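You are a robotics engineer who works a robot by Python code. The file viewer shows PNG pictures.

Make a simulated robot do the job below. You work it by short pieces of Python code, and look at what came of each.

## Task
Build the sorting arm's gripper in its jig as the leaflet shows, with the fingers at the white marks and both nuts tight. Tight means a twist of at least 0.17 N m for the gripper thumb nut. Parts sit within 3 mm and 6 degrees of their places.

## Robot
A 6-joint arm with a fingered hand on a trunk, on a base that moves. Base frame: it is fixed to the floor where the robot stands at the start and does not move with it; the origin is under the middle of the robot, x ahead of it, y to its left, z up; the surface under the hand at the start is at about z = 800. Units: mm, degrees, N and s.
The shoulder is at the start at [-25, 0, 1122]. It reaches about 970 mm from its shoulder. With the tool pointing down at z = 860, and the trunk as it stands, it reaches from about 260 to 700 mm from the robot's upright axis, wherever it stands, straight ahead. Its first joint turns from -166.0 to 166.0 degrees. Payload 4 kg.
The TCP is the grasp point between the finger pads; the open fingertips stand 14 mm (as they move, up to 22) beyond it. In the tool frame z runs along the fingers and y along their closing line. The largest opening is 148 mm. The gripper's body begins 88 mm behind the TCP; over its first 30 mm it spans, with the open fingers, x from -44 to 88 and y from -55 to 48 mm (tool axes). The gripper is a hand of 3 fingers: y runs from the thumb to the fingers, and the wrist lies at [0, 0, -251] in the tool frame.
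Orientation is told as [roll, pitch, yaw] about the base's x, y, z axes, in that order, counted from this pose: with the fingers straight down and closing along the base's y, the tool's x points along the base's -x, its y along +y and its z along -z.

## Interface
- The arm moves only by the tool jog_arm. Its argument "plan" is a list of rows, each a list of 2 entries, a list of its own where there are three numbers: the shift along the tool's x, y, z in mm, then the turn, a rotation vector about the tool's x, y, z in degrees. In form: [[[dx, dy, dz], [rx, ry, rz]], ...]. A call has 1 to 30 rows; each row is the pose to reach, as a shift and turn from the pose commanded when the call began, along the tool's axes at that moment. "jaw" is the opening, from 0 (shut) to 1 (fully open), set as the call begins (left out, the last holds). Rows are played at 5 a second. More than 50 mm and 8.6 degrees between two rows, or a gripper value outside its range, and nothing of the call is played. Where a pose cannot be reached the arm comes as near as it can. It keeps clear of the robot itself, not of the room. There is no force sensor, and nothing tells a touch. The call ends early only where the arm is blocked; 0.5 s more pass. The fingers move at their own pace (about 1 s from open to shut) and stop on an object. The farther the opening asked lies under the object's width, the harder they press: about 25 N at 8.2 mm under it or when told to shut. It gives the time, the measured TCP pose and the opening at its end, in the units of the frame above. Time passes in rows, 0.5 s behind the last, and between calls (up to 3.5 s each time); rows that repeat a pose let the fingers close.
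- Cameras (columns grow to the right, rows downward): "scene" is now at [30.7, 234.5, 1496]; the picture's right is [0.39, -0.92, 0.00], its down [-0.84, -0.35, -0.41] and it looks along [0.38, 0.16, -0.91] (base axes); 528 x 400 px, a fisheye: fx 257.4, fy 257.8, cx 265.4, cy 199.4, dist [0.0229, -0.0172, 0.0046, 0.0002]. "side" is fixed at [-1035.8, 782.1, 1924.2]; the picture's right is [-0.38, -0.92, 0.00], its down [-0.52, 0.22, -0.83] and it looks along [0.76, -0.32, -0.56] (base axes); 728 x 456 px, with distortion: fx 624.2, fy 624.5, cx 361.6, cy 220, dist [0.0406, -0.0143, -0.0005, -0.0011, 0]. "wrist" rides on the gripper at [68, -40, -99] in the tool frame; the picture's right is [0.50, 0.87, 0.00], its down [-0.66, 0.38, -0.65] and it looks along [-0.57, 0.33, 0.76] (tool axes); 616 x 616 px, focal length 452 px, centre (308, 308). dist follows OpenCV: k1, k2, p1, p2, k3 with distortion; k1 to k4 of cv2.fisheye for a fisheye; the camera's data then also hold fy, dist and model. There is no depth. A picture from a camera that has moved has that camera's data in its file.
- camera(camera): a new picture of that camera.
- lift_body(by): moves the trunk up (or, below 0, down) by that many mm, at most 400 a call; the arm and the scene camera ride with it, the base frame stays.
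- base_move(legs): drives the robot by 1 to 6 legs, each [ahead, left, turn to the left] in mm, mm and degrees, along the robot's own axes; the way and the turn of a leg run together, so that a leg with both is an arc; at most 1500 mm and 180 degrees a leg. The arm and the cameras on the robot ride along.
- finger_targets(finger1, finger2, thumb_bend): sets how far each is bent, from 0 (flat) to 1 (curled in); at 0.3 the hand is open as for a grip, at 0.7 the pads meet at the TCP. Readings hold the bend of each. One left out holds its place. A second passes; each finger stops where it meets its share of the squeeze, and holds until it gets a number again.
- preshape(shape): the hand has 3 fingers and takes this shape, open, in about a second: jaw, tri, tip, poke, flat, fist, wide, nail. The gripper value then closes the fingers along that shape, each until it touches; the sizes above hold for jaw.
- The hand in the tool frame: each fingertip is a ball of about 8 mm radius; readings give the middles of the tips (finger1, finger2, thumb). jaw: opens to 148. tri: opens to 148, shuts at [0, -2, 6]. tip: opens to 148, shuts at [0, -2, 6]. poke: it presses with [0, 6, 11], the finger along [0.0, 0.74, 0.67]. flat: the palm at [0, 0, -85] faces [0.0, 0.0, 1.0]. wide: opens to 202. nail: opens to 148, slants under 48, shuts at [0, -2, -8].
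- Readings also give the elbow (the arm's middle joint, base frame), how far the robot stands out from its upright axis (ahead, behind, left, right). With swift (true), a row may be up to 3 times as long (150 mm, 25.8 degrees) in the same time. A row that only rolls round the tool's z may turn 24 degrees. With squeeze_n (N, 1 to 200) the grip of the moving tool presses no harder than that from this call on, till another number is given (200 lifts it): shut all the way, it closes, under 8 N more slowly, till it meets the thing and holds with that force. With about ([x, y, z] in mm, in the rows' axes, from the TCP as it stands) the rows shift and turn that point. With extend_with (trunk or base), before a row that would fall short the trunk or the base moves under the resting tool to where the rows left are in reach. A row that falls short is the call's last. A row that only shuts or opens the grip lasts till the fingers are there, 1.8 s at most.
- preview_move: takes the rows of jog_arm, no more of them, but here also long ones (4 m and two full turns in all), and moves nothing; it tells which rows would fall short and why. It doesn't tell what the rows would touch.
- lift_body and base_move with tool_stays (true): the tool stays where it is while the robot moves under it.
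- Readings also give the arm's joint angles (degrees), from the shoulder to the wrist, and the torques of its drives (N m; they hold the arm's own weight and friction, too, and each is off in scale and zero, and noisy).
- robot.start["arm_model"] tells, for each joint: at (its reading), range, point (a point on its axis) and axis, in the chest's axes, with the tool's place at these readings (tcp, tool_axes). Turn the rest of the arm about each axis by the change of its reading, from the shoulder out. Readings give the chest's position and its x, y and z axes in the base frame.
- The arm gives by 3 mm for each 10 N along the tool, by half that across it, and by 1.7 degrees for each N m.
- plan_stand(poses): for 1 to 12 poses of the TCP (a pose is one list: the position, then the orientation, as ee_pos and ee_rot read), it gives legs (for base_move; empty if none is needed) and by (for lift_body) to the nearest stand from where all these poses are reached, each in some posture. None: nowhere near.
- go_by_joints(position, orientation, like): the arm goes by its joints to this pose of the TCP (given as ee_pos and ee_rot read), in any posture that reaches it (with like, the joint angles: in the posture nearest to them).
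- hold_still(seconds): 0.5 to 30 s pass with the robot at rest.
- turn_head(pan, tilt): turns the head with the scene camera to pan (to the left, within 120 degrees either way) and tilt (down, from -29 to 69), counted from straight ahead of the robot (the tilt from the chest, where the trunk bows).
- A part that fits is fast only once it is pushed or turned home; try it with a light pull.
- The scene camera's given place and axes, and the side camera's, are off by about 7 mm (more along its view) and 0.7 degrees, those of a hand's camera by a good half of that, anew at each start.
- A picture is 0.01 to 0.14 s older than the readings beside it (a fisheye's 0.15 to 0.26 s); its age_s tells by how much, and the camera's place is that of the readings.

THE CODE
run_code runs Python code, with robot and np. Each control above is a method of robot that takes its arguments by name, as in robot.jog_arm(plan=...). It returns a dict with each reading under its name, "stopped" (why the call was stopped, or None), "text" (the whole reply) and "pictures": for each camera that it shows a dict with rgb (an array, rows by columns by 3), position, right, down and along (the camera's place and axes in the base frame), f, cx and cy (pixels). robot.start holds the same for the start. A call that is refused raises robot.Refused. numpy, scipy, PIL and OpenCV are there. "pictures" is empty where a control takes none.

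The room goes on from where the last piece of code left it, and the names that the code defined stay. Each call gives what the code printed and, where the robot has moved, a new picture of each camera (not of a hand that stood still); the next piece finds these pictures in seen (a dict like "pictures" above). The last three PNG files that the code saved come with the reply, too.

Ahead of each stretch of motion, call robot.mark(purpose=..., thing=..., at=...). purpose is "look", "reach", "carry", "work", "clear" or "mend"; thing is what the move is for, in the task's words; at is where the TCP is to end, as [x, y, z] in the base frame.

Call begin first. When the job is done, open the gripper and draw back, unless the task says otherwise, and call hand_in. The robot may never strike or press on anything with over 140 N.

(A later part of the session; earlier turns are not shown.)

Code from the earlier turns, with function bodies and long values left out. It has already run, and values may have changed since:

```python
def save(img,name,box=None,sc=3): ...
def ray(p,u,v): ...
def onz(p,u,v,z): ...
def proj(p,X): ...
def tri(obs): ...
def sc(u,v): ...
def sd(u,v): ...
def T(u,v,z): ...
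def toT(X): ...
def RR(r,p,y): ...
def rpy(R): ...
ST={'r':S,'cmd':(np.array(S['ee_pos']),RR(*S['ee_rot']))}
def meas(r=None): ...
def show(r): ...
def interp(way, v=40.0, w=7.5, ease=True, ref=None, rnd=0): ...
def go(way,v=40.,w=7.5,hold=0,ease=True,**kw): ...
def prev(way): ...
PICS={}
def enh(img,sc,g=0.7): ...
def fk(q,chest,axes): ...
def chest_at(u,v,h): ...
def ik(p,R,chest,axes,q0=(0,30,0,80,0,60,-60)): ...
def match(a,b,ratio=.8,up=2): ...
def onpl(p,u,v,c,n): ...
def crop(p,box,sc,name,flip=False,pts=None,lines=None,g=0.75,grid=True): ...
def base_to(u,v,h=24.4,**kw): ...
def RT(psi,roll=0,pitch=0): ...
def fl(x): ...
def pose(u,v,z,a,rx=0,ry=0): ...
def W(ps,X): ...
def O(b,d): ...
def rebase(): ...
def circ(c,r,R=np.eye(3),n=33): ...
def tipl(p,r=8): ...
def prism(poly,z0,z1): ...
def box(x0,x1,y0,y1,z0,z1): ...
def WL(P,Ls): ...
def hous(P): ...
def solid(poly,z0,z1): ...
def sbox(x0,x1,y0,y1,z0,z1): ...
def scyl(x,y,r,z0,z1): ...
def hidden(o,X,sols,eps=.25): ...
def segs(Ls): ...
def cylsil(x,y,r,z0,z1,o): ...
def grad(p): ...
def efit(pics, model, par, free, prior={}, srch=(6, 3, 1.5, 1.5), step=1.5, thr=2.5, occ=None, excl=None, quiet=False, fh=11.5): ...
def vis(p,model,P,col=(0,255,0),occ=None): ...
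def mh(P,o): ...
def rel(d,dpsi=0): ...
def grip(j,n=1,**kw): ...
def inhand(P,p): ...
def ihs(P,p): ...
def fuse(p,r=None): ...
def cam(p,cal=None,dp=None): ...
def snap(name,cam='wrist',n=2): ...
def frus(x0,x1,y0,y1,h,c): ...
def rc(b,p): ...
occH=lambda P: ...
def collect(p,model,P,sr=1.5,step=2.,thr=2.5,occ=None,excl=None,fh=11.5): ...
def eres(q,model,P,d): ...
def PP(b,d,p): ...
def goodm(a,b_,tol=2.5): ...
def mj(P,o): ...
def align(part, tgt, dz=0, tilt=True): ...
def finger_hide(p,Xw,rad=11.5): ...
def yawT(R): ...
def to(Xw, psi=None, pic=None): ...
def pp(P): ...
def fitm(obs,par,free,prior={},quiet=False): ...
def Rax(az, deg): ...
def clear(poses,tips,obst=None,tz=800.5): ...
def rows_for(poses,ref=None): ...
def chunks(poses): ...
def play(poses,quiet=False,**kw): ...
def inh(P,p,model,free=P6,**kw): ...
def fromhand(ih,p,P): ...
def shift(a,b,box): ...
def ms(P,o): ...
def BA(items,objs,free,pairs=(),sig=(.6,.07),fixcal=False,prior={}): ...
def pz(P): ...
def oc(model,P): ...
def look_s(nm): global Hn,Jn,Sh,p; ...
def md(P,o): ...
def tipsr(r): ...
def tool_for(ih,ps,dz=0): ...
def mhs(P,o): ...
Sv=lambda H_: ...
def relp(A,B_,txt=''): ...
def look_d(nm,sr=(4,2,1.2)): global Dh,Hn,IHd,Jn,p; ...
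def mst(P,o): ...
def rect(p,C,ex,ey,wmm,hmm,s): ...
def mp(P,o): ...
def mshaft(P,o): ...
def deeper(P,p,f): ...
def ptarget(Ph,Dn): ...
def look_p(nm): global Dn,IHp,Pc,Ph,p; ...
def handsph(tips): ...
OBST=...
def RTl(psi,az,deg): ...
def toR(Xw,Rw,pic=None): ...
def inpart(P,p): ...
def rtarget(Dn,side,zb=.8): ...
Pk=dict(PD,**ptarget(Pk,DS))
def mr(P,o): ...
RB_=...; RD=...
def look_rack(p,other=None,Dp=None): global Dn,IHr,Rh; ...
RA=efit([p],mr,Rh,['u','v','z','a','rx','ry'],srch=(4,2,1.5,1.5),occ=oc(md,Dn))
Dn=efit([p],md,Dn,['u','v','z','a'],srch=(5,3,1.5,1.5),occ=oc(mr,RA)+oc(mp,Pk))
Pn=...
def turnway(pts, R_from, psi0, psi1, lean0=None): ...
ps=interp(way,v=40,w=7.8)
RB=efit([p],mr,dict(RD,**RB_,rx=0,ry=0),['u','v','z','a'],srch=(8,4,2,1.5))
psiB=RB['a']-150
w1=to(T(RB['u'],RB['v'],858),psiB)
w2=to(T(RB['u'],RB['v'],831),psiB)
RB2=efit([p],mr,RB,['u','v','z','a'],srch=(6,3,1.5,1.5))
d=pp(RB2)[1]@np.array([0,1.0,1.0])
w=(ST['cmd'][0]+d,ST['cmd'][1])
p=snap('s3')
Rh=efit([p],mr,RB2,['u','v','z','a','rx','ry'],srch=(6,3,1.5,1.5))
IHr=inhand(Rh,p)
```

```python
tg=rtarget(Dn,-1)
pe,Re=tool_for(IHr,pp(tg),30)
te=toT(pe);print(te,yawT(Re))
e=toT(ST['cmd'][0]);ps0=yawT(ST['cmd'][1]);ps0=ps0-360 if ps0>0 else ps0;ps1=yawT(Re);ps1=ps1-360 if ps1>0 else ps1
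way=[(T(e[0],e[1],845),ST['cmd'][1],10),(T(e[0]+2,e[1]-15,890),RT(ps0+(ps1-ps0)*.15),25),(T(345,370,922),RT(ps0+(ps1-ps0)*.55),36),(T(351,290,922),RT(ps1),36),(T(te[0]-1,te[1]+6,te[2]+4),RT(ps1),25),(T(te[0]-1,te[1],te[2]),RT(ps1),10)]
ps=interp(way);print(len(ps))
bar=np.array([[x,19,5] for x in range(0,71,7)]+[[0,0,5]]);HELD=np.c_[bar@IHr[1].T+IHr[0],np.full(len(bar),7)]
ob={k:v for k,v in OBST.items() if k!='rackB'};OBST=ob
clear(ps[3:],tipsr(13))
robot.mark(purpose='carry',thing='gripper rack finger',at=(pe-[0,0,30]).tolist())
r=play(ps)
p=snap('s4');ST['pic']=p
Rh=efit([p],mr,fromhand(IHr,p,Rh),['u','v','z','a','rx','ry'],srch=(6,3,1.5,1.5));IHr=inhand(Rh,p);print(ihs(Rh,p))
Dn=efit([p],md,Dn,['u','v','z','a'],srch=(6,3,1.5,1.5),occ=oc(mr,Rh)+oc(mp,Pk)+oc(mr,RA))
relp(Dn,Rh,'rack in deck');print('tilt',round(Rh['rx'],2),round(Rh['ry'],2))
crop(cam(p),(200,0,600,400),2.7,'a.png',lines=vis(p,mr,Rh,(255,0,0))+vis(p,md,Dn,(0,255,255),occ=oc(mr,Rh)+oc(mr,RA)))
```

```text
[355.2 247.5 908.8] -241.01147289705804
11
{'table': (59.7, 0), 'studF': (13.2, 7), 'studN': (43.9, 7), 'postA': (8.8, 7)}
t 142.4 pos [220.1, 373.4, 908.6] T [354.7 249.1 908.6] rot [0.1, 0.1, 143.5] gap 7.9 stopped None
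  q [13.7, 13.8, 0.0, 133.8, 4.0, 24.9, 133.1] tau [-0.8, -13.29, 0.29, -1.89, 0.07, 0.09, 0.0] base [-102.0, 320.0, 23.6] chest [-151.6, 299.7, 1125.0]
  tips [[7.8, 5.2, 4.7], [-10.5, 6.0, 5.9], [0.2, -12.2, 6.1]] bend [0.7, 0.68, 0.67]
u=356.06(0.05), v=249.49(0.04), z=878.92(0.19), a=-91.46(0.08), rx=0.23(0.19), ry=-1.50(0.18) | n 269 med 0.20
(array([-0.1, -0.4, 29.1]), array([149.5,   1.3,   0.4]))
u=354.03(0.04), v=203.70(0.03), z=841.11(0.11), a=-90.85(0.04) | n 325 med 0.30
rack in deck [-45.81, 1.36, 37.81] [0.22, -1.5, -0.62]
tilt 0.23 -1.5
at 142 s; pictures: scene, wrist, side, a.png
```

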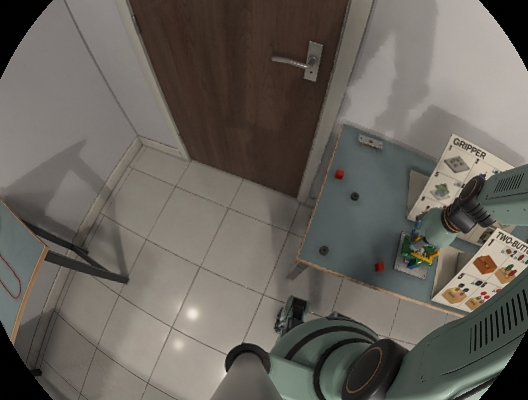

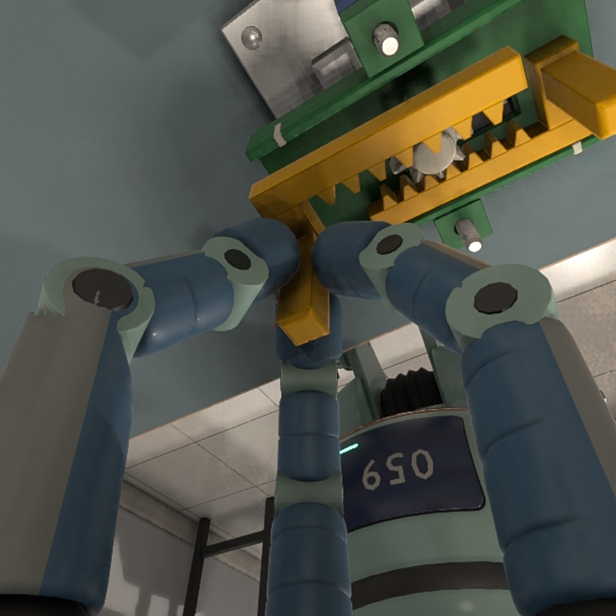

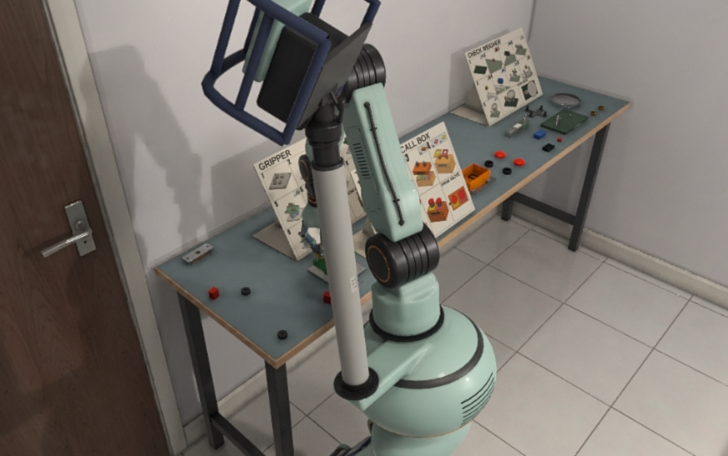

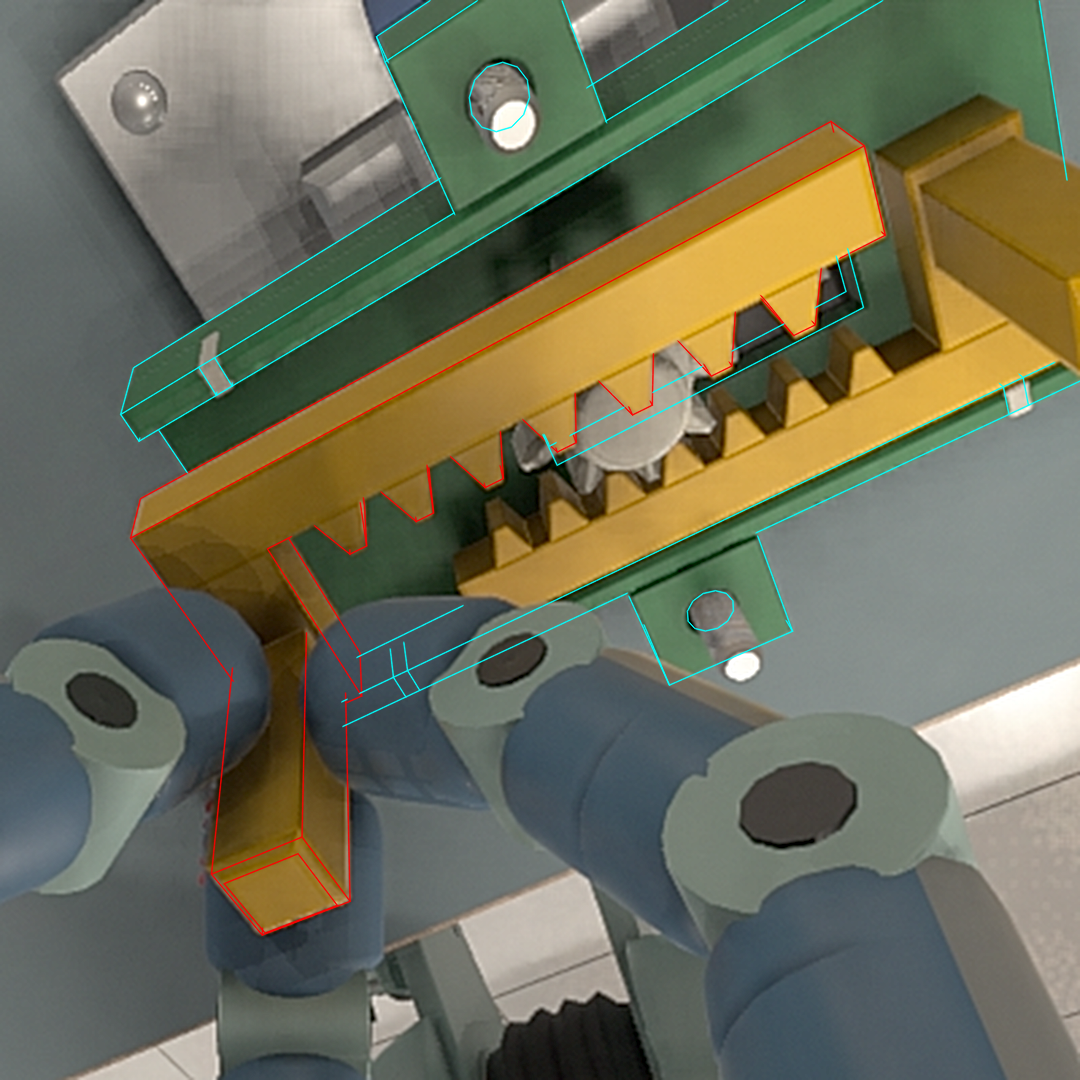

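```python
def tgB(Dn):
    t=toT(W(pp(Dn),(-42.0,-.05,7.5))[0]);return dict(u=t[0],v=t[1],z=t[2],a=Dn['a'],rx=0,ry=0)
w1=align(Rh,tgB(Dn),13.)
go([w1],v=10)
p=snap('s5');ST['pic']=p
look_rack(p,other=oc(mr,RA))
crop(cam(p),(200,0,600,400),2.7,'a.png',lines=vis(p,mr,Rh,(255,0,0))+vis(p,md,Dn,(0,255,255),occ=oc(mr,Rh)+oc(mr,RA)))
```

```text
move T [-1.36, -4.55, -17.33] turn [1.5, 0.2, 0.62]
t 143.3 pos [221.0, 369.4, 891.2] T [353.9 245.1 891.2] rot [-0.6, -1.2, 144.0] gap 7.9 stopped None
  q [15.3, 16.6, 0.0, 133.7, 8.9, 22.7, 126.3] tau [0.41, -13.65, 0.26, -1.76, 0.1, 0.13, 0.05] base [-102.0, 320.0, 23.6] chest [-151.8, 299.7, 1125.0]
  tips [[7.8, 5.2, 4.7], [-10.5, 6.0, 5.9], [0.2, -12.2, 6.1]] bend [0.7, 0.68, 0.67]
u=355.24(0.05), v=246.32(0.04), z=861.80(0.16), a=-90.78(0.07), rx=0.40(0.16), ry=-0.77(0.15) | n 279 med 0.21
u=353.82(0.04), v=203.27(0.03), z=840.98(0.12), a=-90.83(0.03) | n 315 med 0.43
inhand (array([-0.1, -0.4, 29.4]), array([149.6,   2. ,   0.8]))
rack in deck [-43.07, 0.8, 20.82] [0.4, -0.77, 0.06]
tilt 0.4 -0.77
at 143 s; pictures: scene, wrist, side, a.png
```

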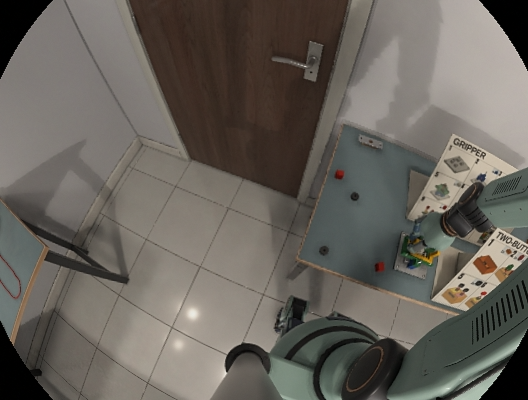

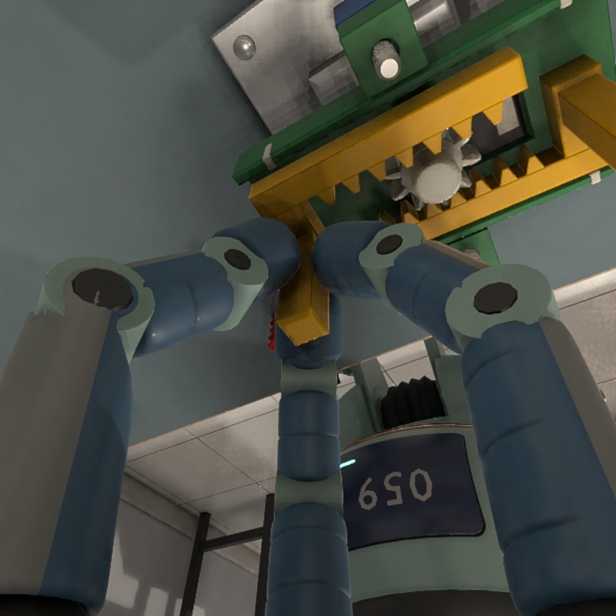

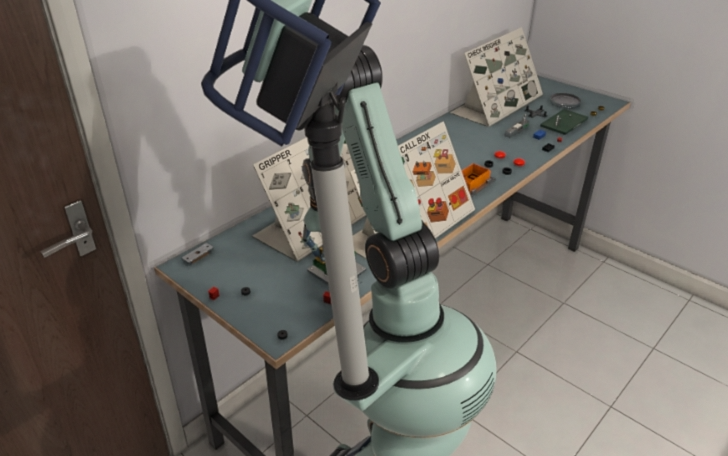

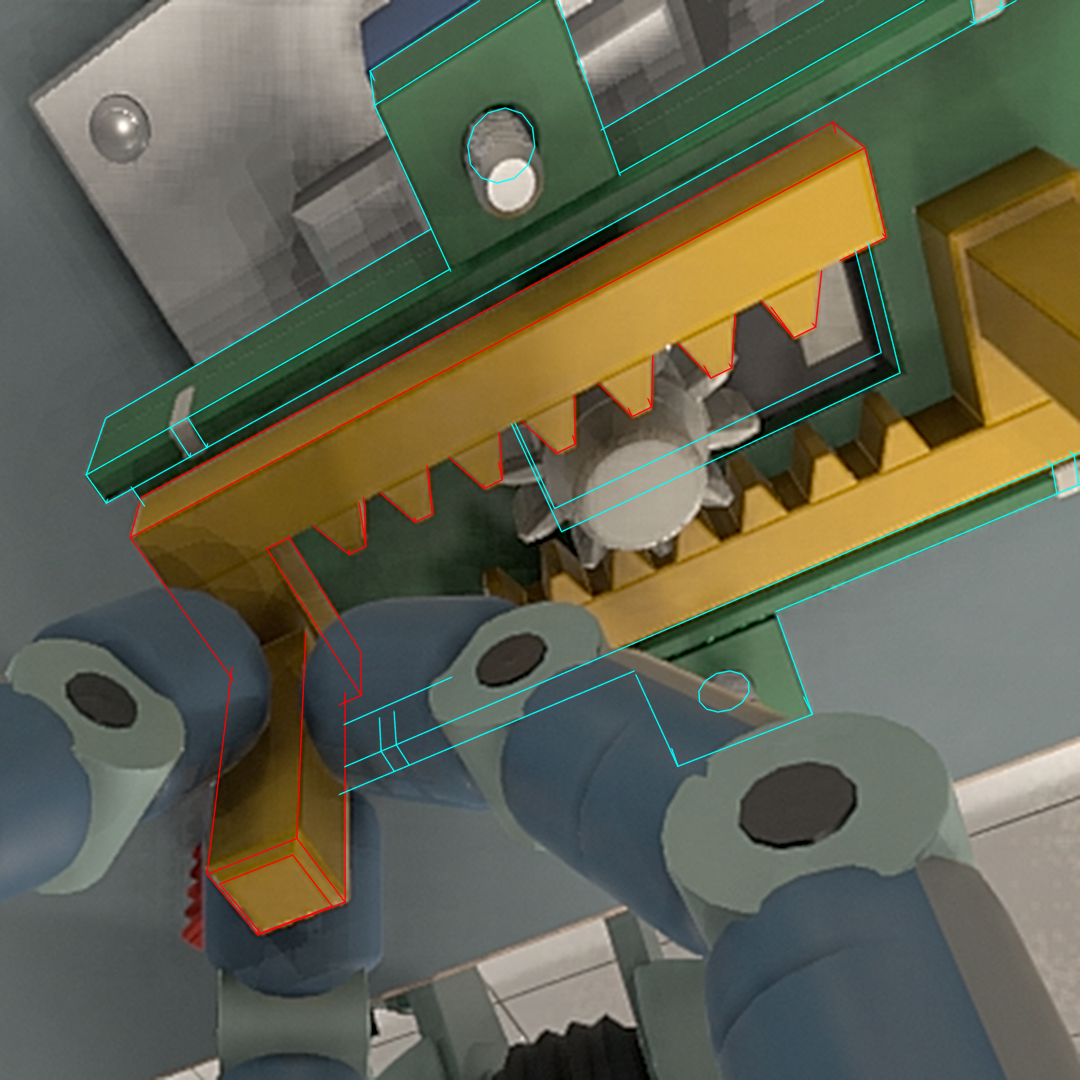

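```python
w1=align(Rh,tgB(Dn),11.5);w2=align(Rh,tgB(Dn),8.6)
go([w1,w2],v=2.5,ease=False)
p=snap('s6');ST['pic']=p
look_rack(p,other=oc(mr,RA))
Pn=efit([p],mp,dict(Pn,u=Dn['u']-.2,v=Dn['v']+.2),['u','v','z','a'],srch=(4,2,1.5,1.5),occ=oc(mr,Rh)+oc(mr,RA),prior={'z':(Dn['z']+7.5,.3)})
relp(Dn,Pn,'pinion in deck');print('phase',(Pn['a']-Dn['a']-90+18)%36-18)
crop(cam(p),(200,0,600,400),2.7,'a.png',lines=vis(p,mr,Rh,(255,0,0),occ=oc(md,Dn))+vis(p,md,Dn,(0,255,255),occ=oc(mr,Rh)+oc(mr,RA))+vis(p,mp,Pn,(255,0,255),occ=oc(mr,Rh)))
```

```text
move T [-0.67, -1.45, -1.84] turn [0.78, 0.39, -0.06]
move T [-0.67, -1.45, -4.74] turn [0.78, 0.39, -0.06]
t 144.1 pos [222.0, 368.3, 887.4] T [354.3 243.7 887.4] rot [-0.9, -2.1, 144.1] gap 7.4 stopped None
  q [16.1, 17.5, 0.0, 133.4, 10.9, 22.8, 123.7] tau [-0.54, -13.64, 0.5, -1.86, 0.09, 0.15, 0.07] base [-102.0, 320.0, 23.6] chest [-151.6, 299.7, 1125.0]
  tips [[8.8, 4.6, 5.5], [-10.5, 6.0, 5.9], [0.2, -12.2, 6.1]] bend [0.69, 0.68, 0.67]
u=355.22(0.07), v=245.68(0.05), z=857.57(0.25), a=-90.94(0.10), rx=0.07(0.29), ry=1.25(0.23) | n 232 med 0.24
u=354.48(0.04), v=203.55(0.03), z=841.03(0.10), a=-90.90(0.04) | n 258 med 0.41
inhand (array([-0.5, -0.8, 29.5]), array([149.4,   1.1,   0.2]))
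rack in deck [-42.14, 0.09, 16.53] [0.07, 1.25, -0.05]
tilt 0.07 1.25
u=354.96(0.13), v=203.82(0.03), z=848.55(0.23), a=143.36(0.20) | n 137 med 0.24
pinion in deck [-0.28, 0.48, 7.52] [-0.0, -0.0, -125.74]
phase 0.25880295337225334
at 144 s; pictures: scene, wrist, side, a.png
```

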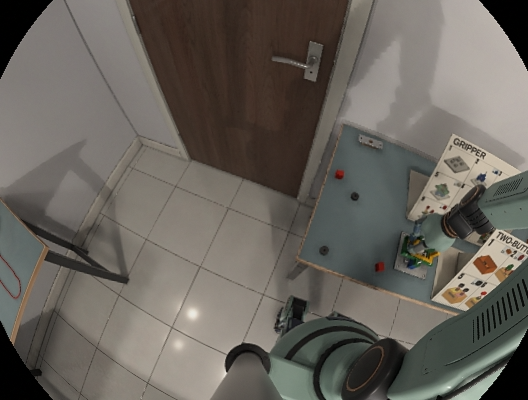

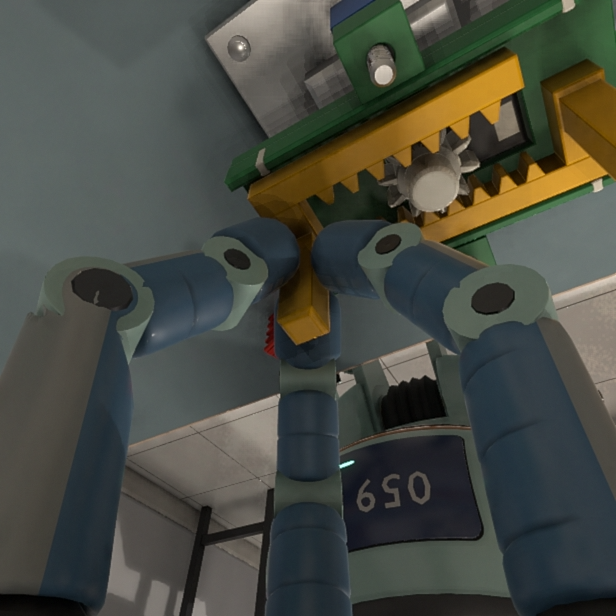

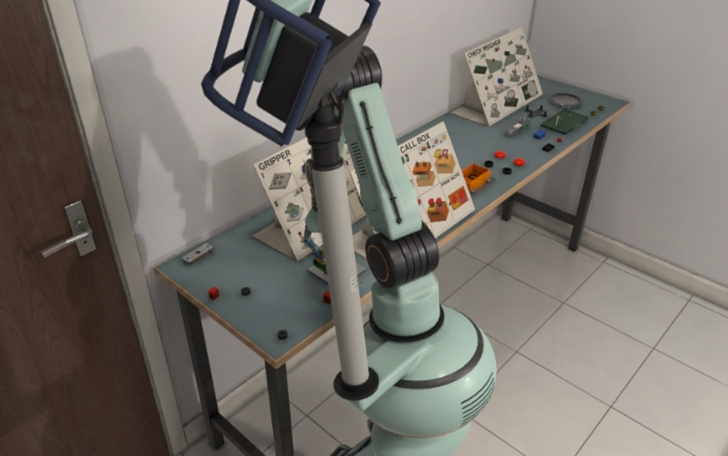

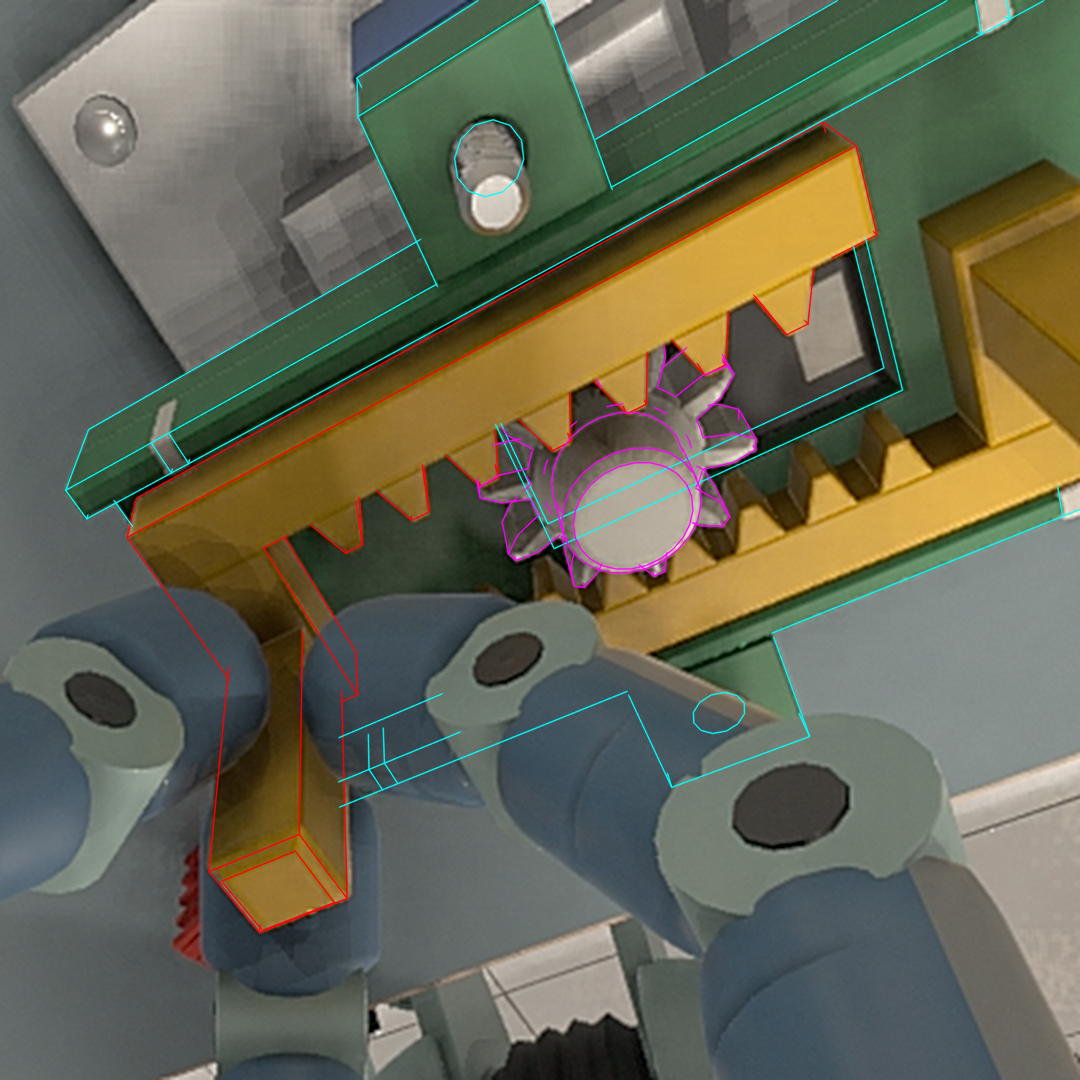

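```python
Rq=dict(Rh,ry=Rh['ry']*.5,rx=0)
w2=align(Rq,tgB(Dn),4.)
go([w2],v=2.5,ease=False)
p=snap('s7');ST['pic']=p
look_rack(p,other=oc(mr,RA))
crop(cam(p),(200,0,600,400),2.7,'b.png')
```

```text
move T [-0.13, 0.18, -5.01] turn [-0.62, 0.01, 0.05]
t 145.2 pos [222.8, 368.6, 882.9] T [355.2 243.6 882.9] rot [-0.3, -1.6, 144.0] gap 7.0 stopped None
  q [15.5, 18.3, 0.0, 133.3, 9.1, 22.1, 125.9] tau [0.62, -13.39, 0.24, -1.57, 0.17, 0.12, -0.04] base [-102.0, 320.0, 23.6] chest [-151.6, 299.8, 1125.0]
  tips [[8.8, 4.6, 5.5], [-10.5, 6.0, 5.9], [0.2, -12.2, 6.1]] bend [0.69, 0.68, 0.68]
u=354.85(0.07), v=245.60(0.04), z=853.17(0.24), a=-90.93(0.09), rx=-1.56(0.28), ry=0.96(0.21) | n 229 med 0.21
u=354.06(0.03), v=203.23(0.03), z=841.60(0.09), a=-90.89(0.04) | n 264 med 0.40
inhand (array([-0.8, -0.5, 29.4]), array([149.4,  -0. ,   1.1]))
rack in deck [-42.37, 0.13, 11.57] [-1.56, 0.96, -0.03]
tilt -1.56 0.96
at 145 s; pictures: scene, wrist, side, b.png
```

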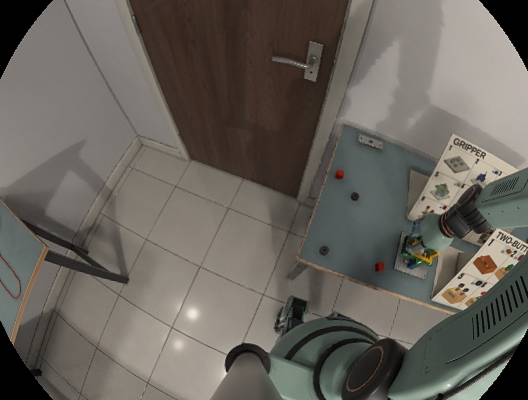

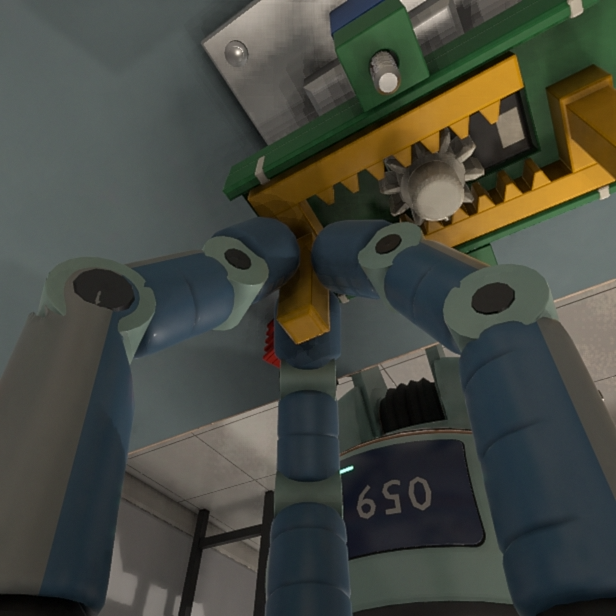

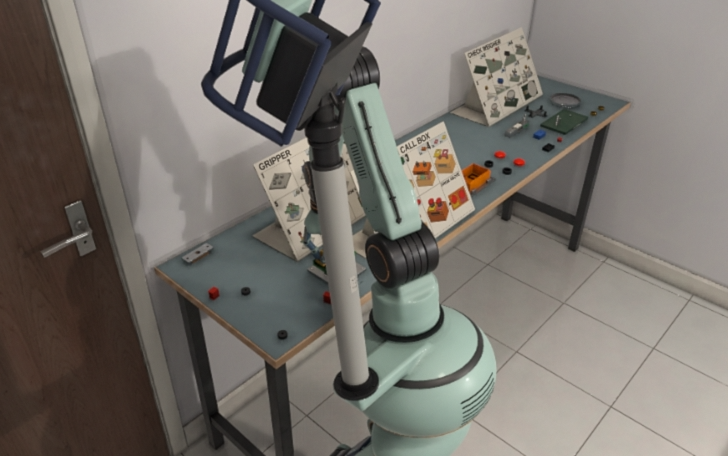

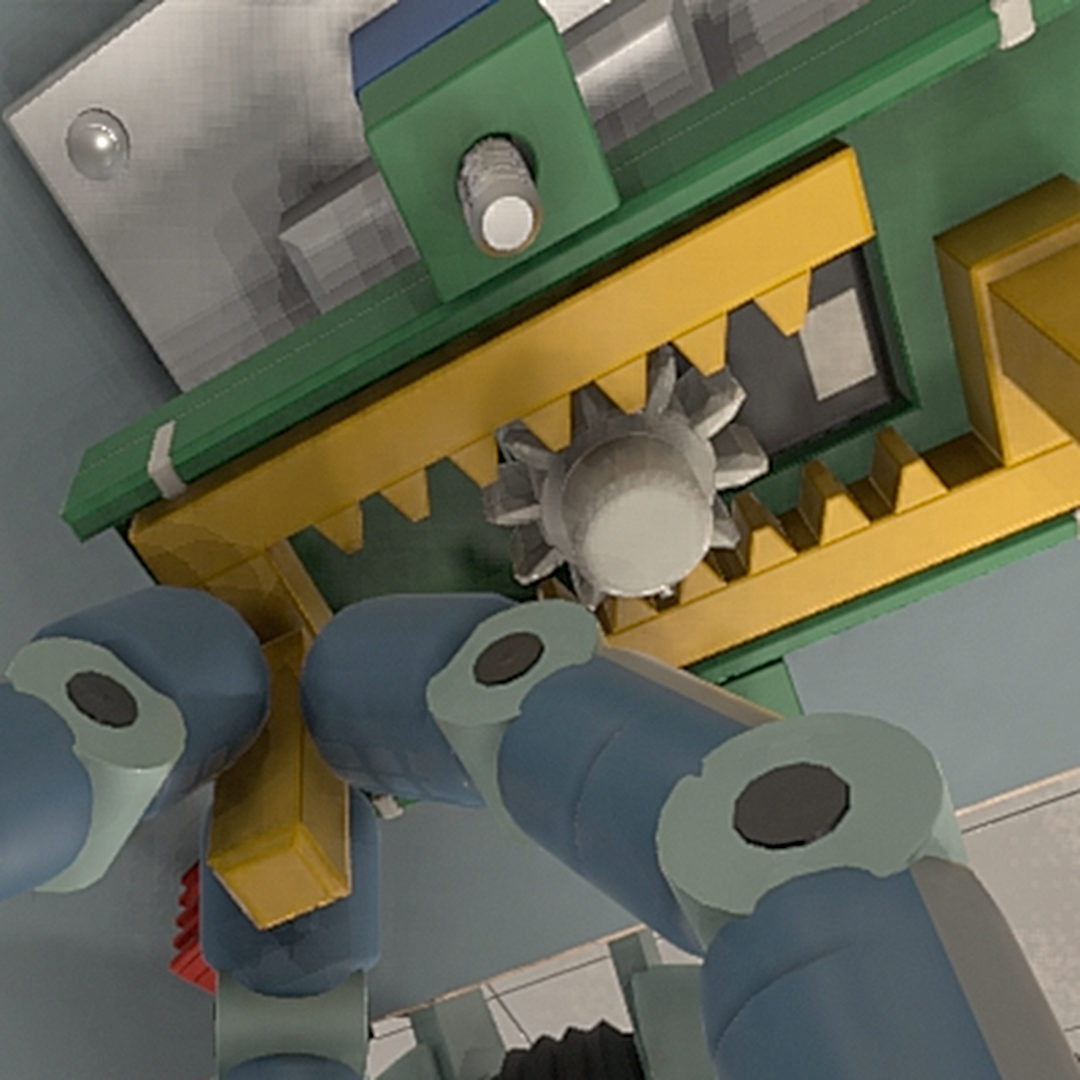

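```python
go([rel((-.3,-.1,-4.6))],v=2.5,ease=False)
p=snap('s8');ST['pic']=p
look_rack(p,other=oc(mr,RA))
crop(cam(p),(200,0,600,400),2.7,'b.png')
```

```text
t 146.0 pos [222.4, 367.8, 877.5] T [354.5 243.1 877.5] rot [-0.3, -1.6, 143.9] gap 6.9 stopped None
  q [15.5, 19.0, 0.0, 133.4, 9.5, 21.2, 125.4] tau [0.46, -13.36, 0.28, -1.27, 0.14, 0.09, 0.0] base [-102.0, 320.0, 23.6] chest [-151.7, 299.7, 1125.1]
  tips [[8.8, 4.6, 5.5], [-10.5, 6.0, 5.9], [0.2, -12.2, 6.1]] bend [0.69, 0.68, 0.68]
u=355.67(0.15), v=244.71(0.05), z=849.55(0.27), a=-91.47(0.16), rx=-0.81(0.34), ry=0.45(0.23) | n 167 med 0.31
u=354.56(0.05), v=203.70(0.05), z=841.65(0.12), a=-91.31(0.05) | n 239 med 0.37
inhand (array([-0. , -0.9, 28. ]), array([148.9,   0.8,   0.8]))
rack in deck [-41.02, 0.16, 7.9] [-0.81, 0.45, -0.16]
tilt -0.81 0.45
at 146 s; pictures: scene, wrist, side, b.png
```

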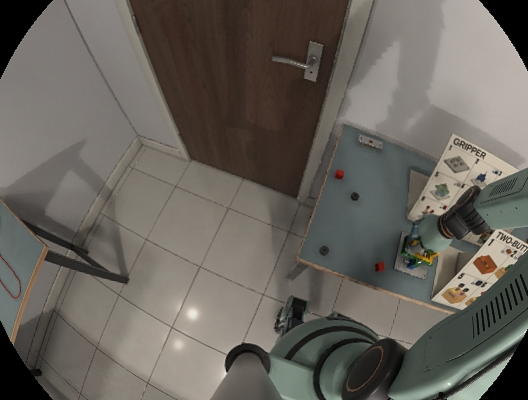

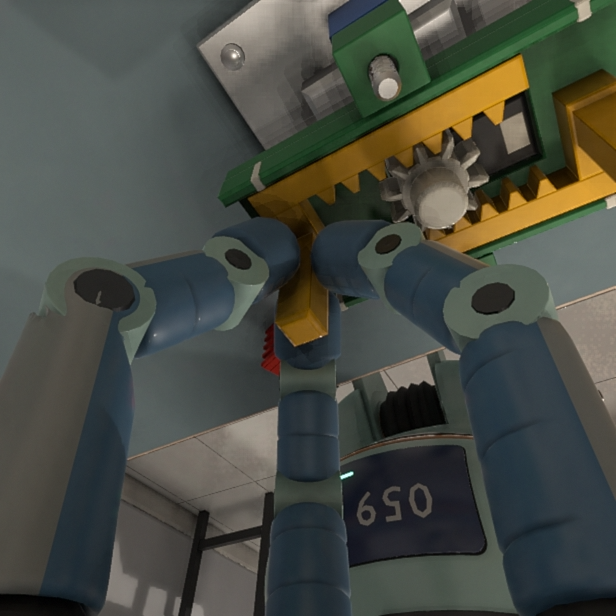

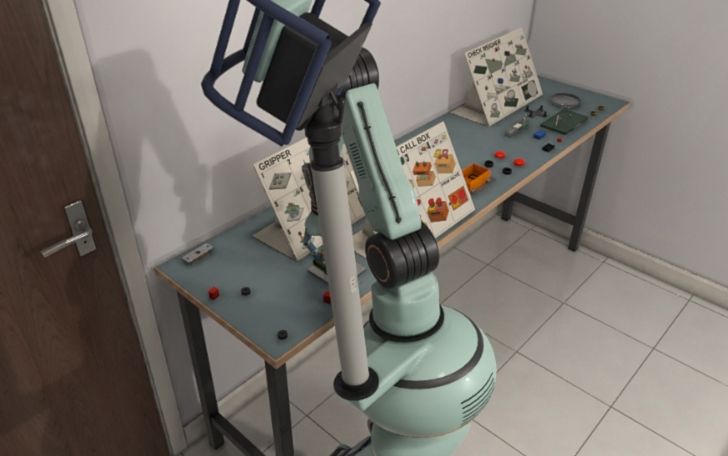

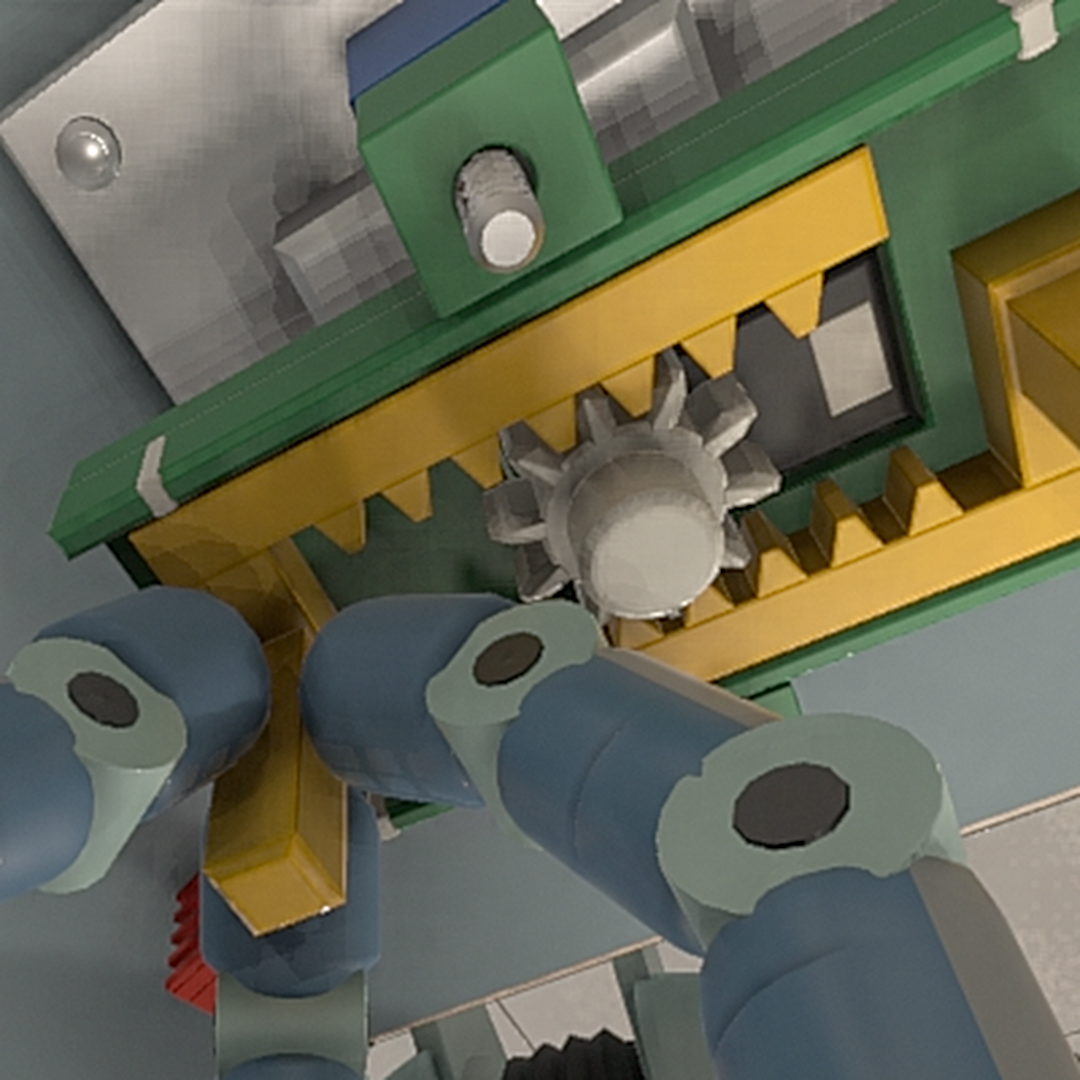

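```python
HELD=None
e=toT(meas()[0])
robot.mark(purpose='clear',thing='gripper rack finger',at=T(e[0],e[1]+2,e[2]+44).tolist())
r=play([ST['cmd']]*2+interp([rel((0,0,26)),rel((0,2,44))],v=14),jaw=0.19)
p=snap('s9');ST['pic']=p
RBs=efit([p],mr,Rh,['u','v','z','a','rx','ry'],srch=(4,2,1.5,1.5),occ=oc(md,Dn))
Dn=efit([p],md,Dn,['u','v','z','a'],srch=(5,3,1.5,1.5),occ=oc(mr,RA)+oc(mp,Pk)+oc(mr,RBs))
RA=efit([p],mr,RA,['u','v','z','a'],srch=(4,2,1.5,1.5),occ=oc(md,Dn)+oc(mp,Pk))
Pn=efit([p],mp,dict(Pn,u=Dn['u']-.3,v=Dn['v']+.2),['u','v','z','a'],srch=(4,2,1.5,1.5),occ=oc(mr,RA)+oc(mr,RBs),prior={'z':(Dn['z']+7.5,.3)})
relp(Dn,RA,'rackA in deck');relp(Dn,RBs,'rackB in deck');relp(Dn,Pn,'pinion in deck');print('phase',(Pn['a']-Dn['a']-90+18)%36-18)
crop(cam(p),(216,0,616,400),2.7,'b.png')
```

```text
t 148.6 pos [220.7, 369.8, 921.4] T [353.8 245.6 921.4] rot [-0.3, -1.5, 144.1] gap 26.7 stopped None
  q [15.5, 12.1, 0.0, 133.2, 7.2, 28.3, 128.0] tau [-0.44, -11.9, 0.38, -2.5, 0.07, 0.23, 0.03] base [-102.0, 320.0, 23.6] chest [-151.7, 299.6, 1125.0]
  tips [[18.6, 11.6, 6.2], [-19.0, 11.4, 6.3], [0.0, -21.5, 6.3]] bend [0.62, 0.62, 0.63]
u=354.80(0.11), v=244.69(0.04), z=849.14(0.24), a=-90.13(0.13), rx=-0.29(0.27), ry=0.57(0.15) | n 265 med 0.32
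u=354.42(0.05), v=203.37(0.03), z=841.21(0.11), a=-90.60(0.04) | n 302 med 0.38
u=355.36(0.12), v=164.41(0.05), z=851.70(0.21), a=89.21(0.10) | n 231 med 0.39
u=354.82(0.14), v=203.40(0.03), z=849.20(0.35), a=143.35(0.18) | n 189 med 0.25
rackA in deck [38.95, 1.35, 10.49] [0.7, -0.09, 179.81]
rackB in deck [-41.32, -0.05, 7.93] [-0.29, 0.57, 0.47]
pinion in deck [-0.03, 0.4, 7.99] [-0.0, -0.0, -126.05]
phase -0.051552553603215756
at 149 s; pictures: scene, wrist, side, b.png
```

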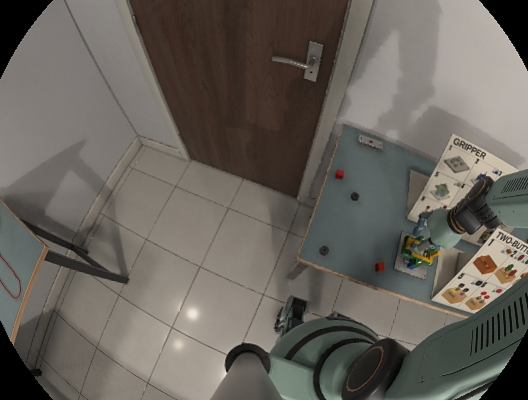

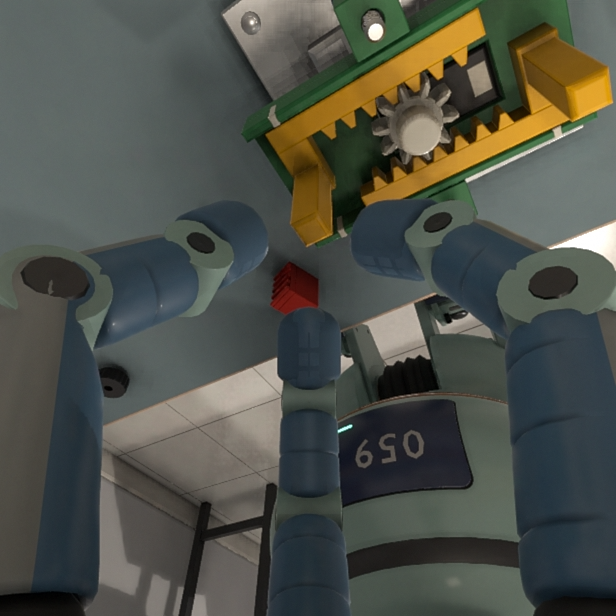

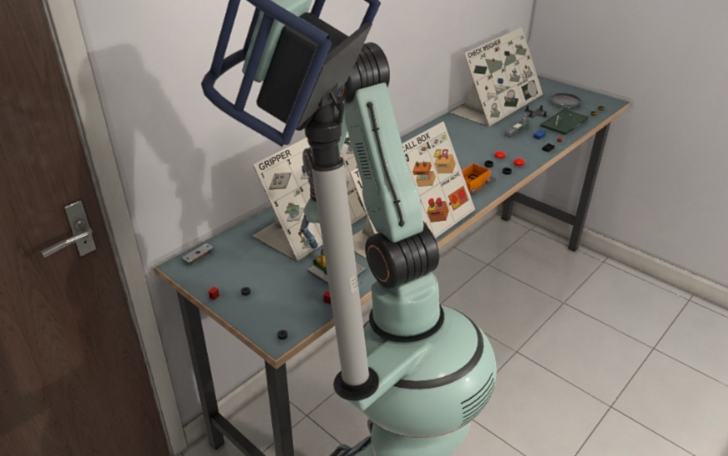

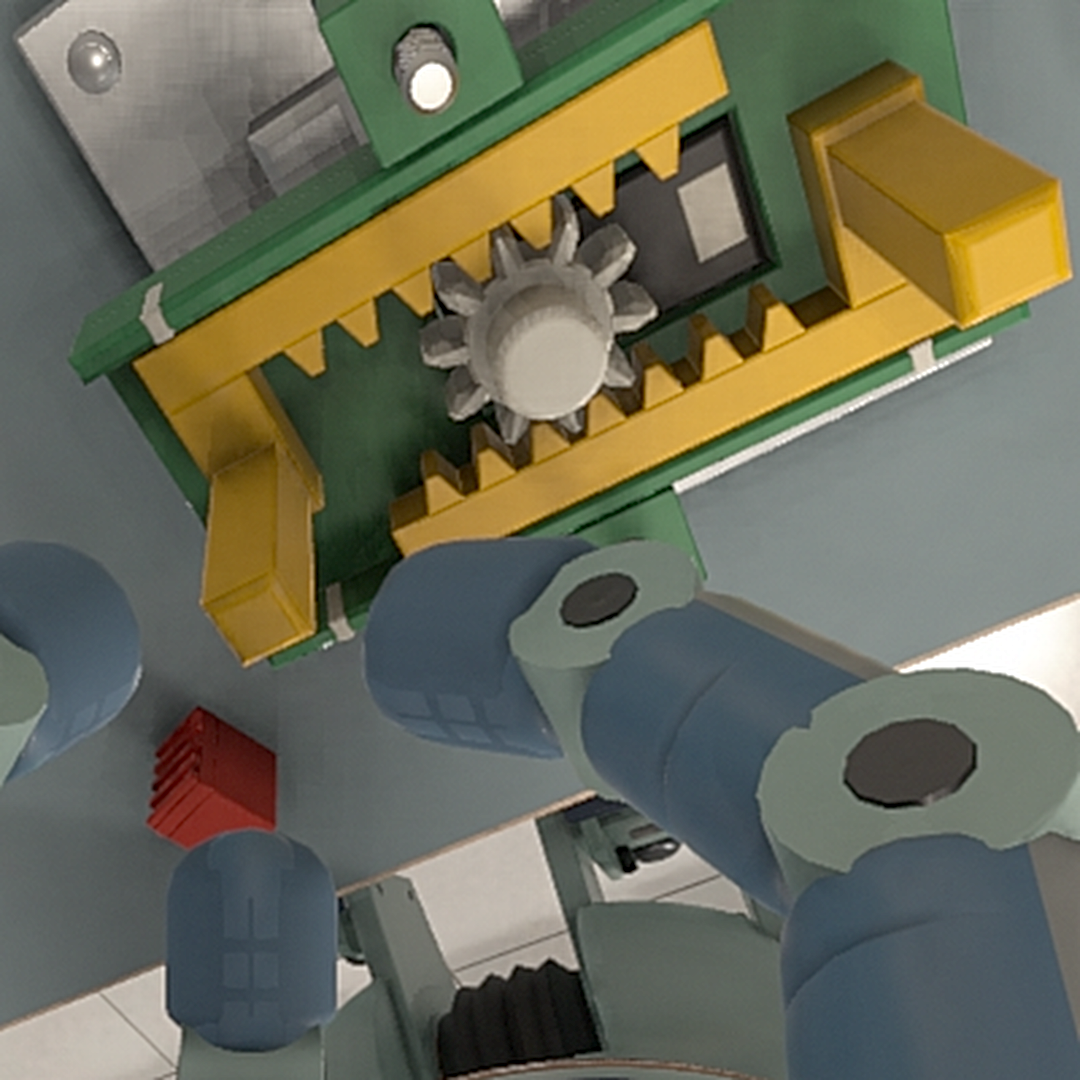

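```python
p=PICS['s9']
t=toT(W(pp(Dn),(41.2,-.4,7.8))[0]);RA2=dict(RA,u=t[0],v=t[1],z=t[2],a=Dn['a']+180,rx=0,ry=0)
RA3=efit([p],mr,RA2,['u','v','a'],srch=(3,2,1.5,1.5),occ=oc(md,Dn)+oc(mp,Pn));relp(Dn,RA3,'z fixed')
RA4=efit([p],mr,RA3,['u','v','a','z','rx','ry'],srch=(2,1.5,1.5),occ=oc(md,Dn)+oc(mp,Pn));relp(Dn,RA4,'free')
crop(cam(p),(340,0,616,220),4.2,'a.png',lines=vis(p,mr,RA2,(255,0,0),occ=oc(md,Dn)+oc(mp,Pn))+vis(p,md,Dn,(0,255,255),occ=oc(mr,RA2)+oc(mr,RBs)))
crop(cam(p),(340,0,616,220),4.2,'b.png',lines=vis(p,mr,RA4,(255,0,0),occ=oc(md,Dn)+oc(mp,Pn)))
```

```text
u=353.90(0.04), v=161.89(0.02), a=89.47(0.07) | n 346 med 0.31
z fixed [41.49, -0.09, 7.8] [-0.0, -0.0, -179.93]
u=353.99(0.09), v=161.90(0.03), a=89.44(0.09), z=849.40(0.16), rx=0.33(0.09), ry=0.24(0.10) | n 354 med 0.32
free [41.47, 0.0, 8.19] [0.38, -0.52, -179.96]
at 149 s; pictures: a.png, b.png
```

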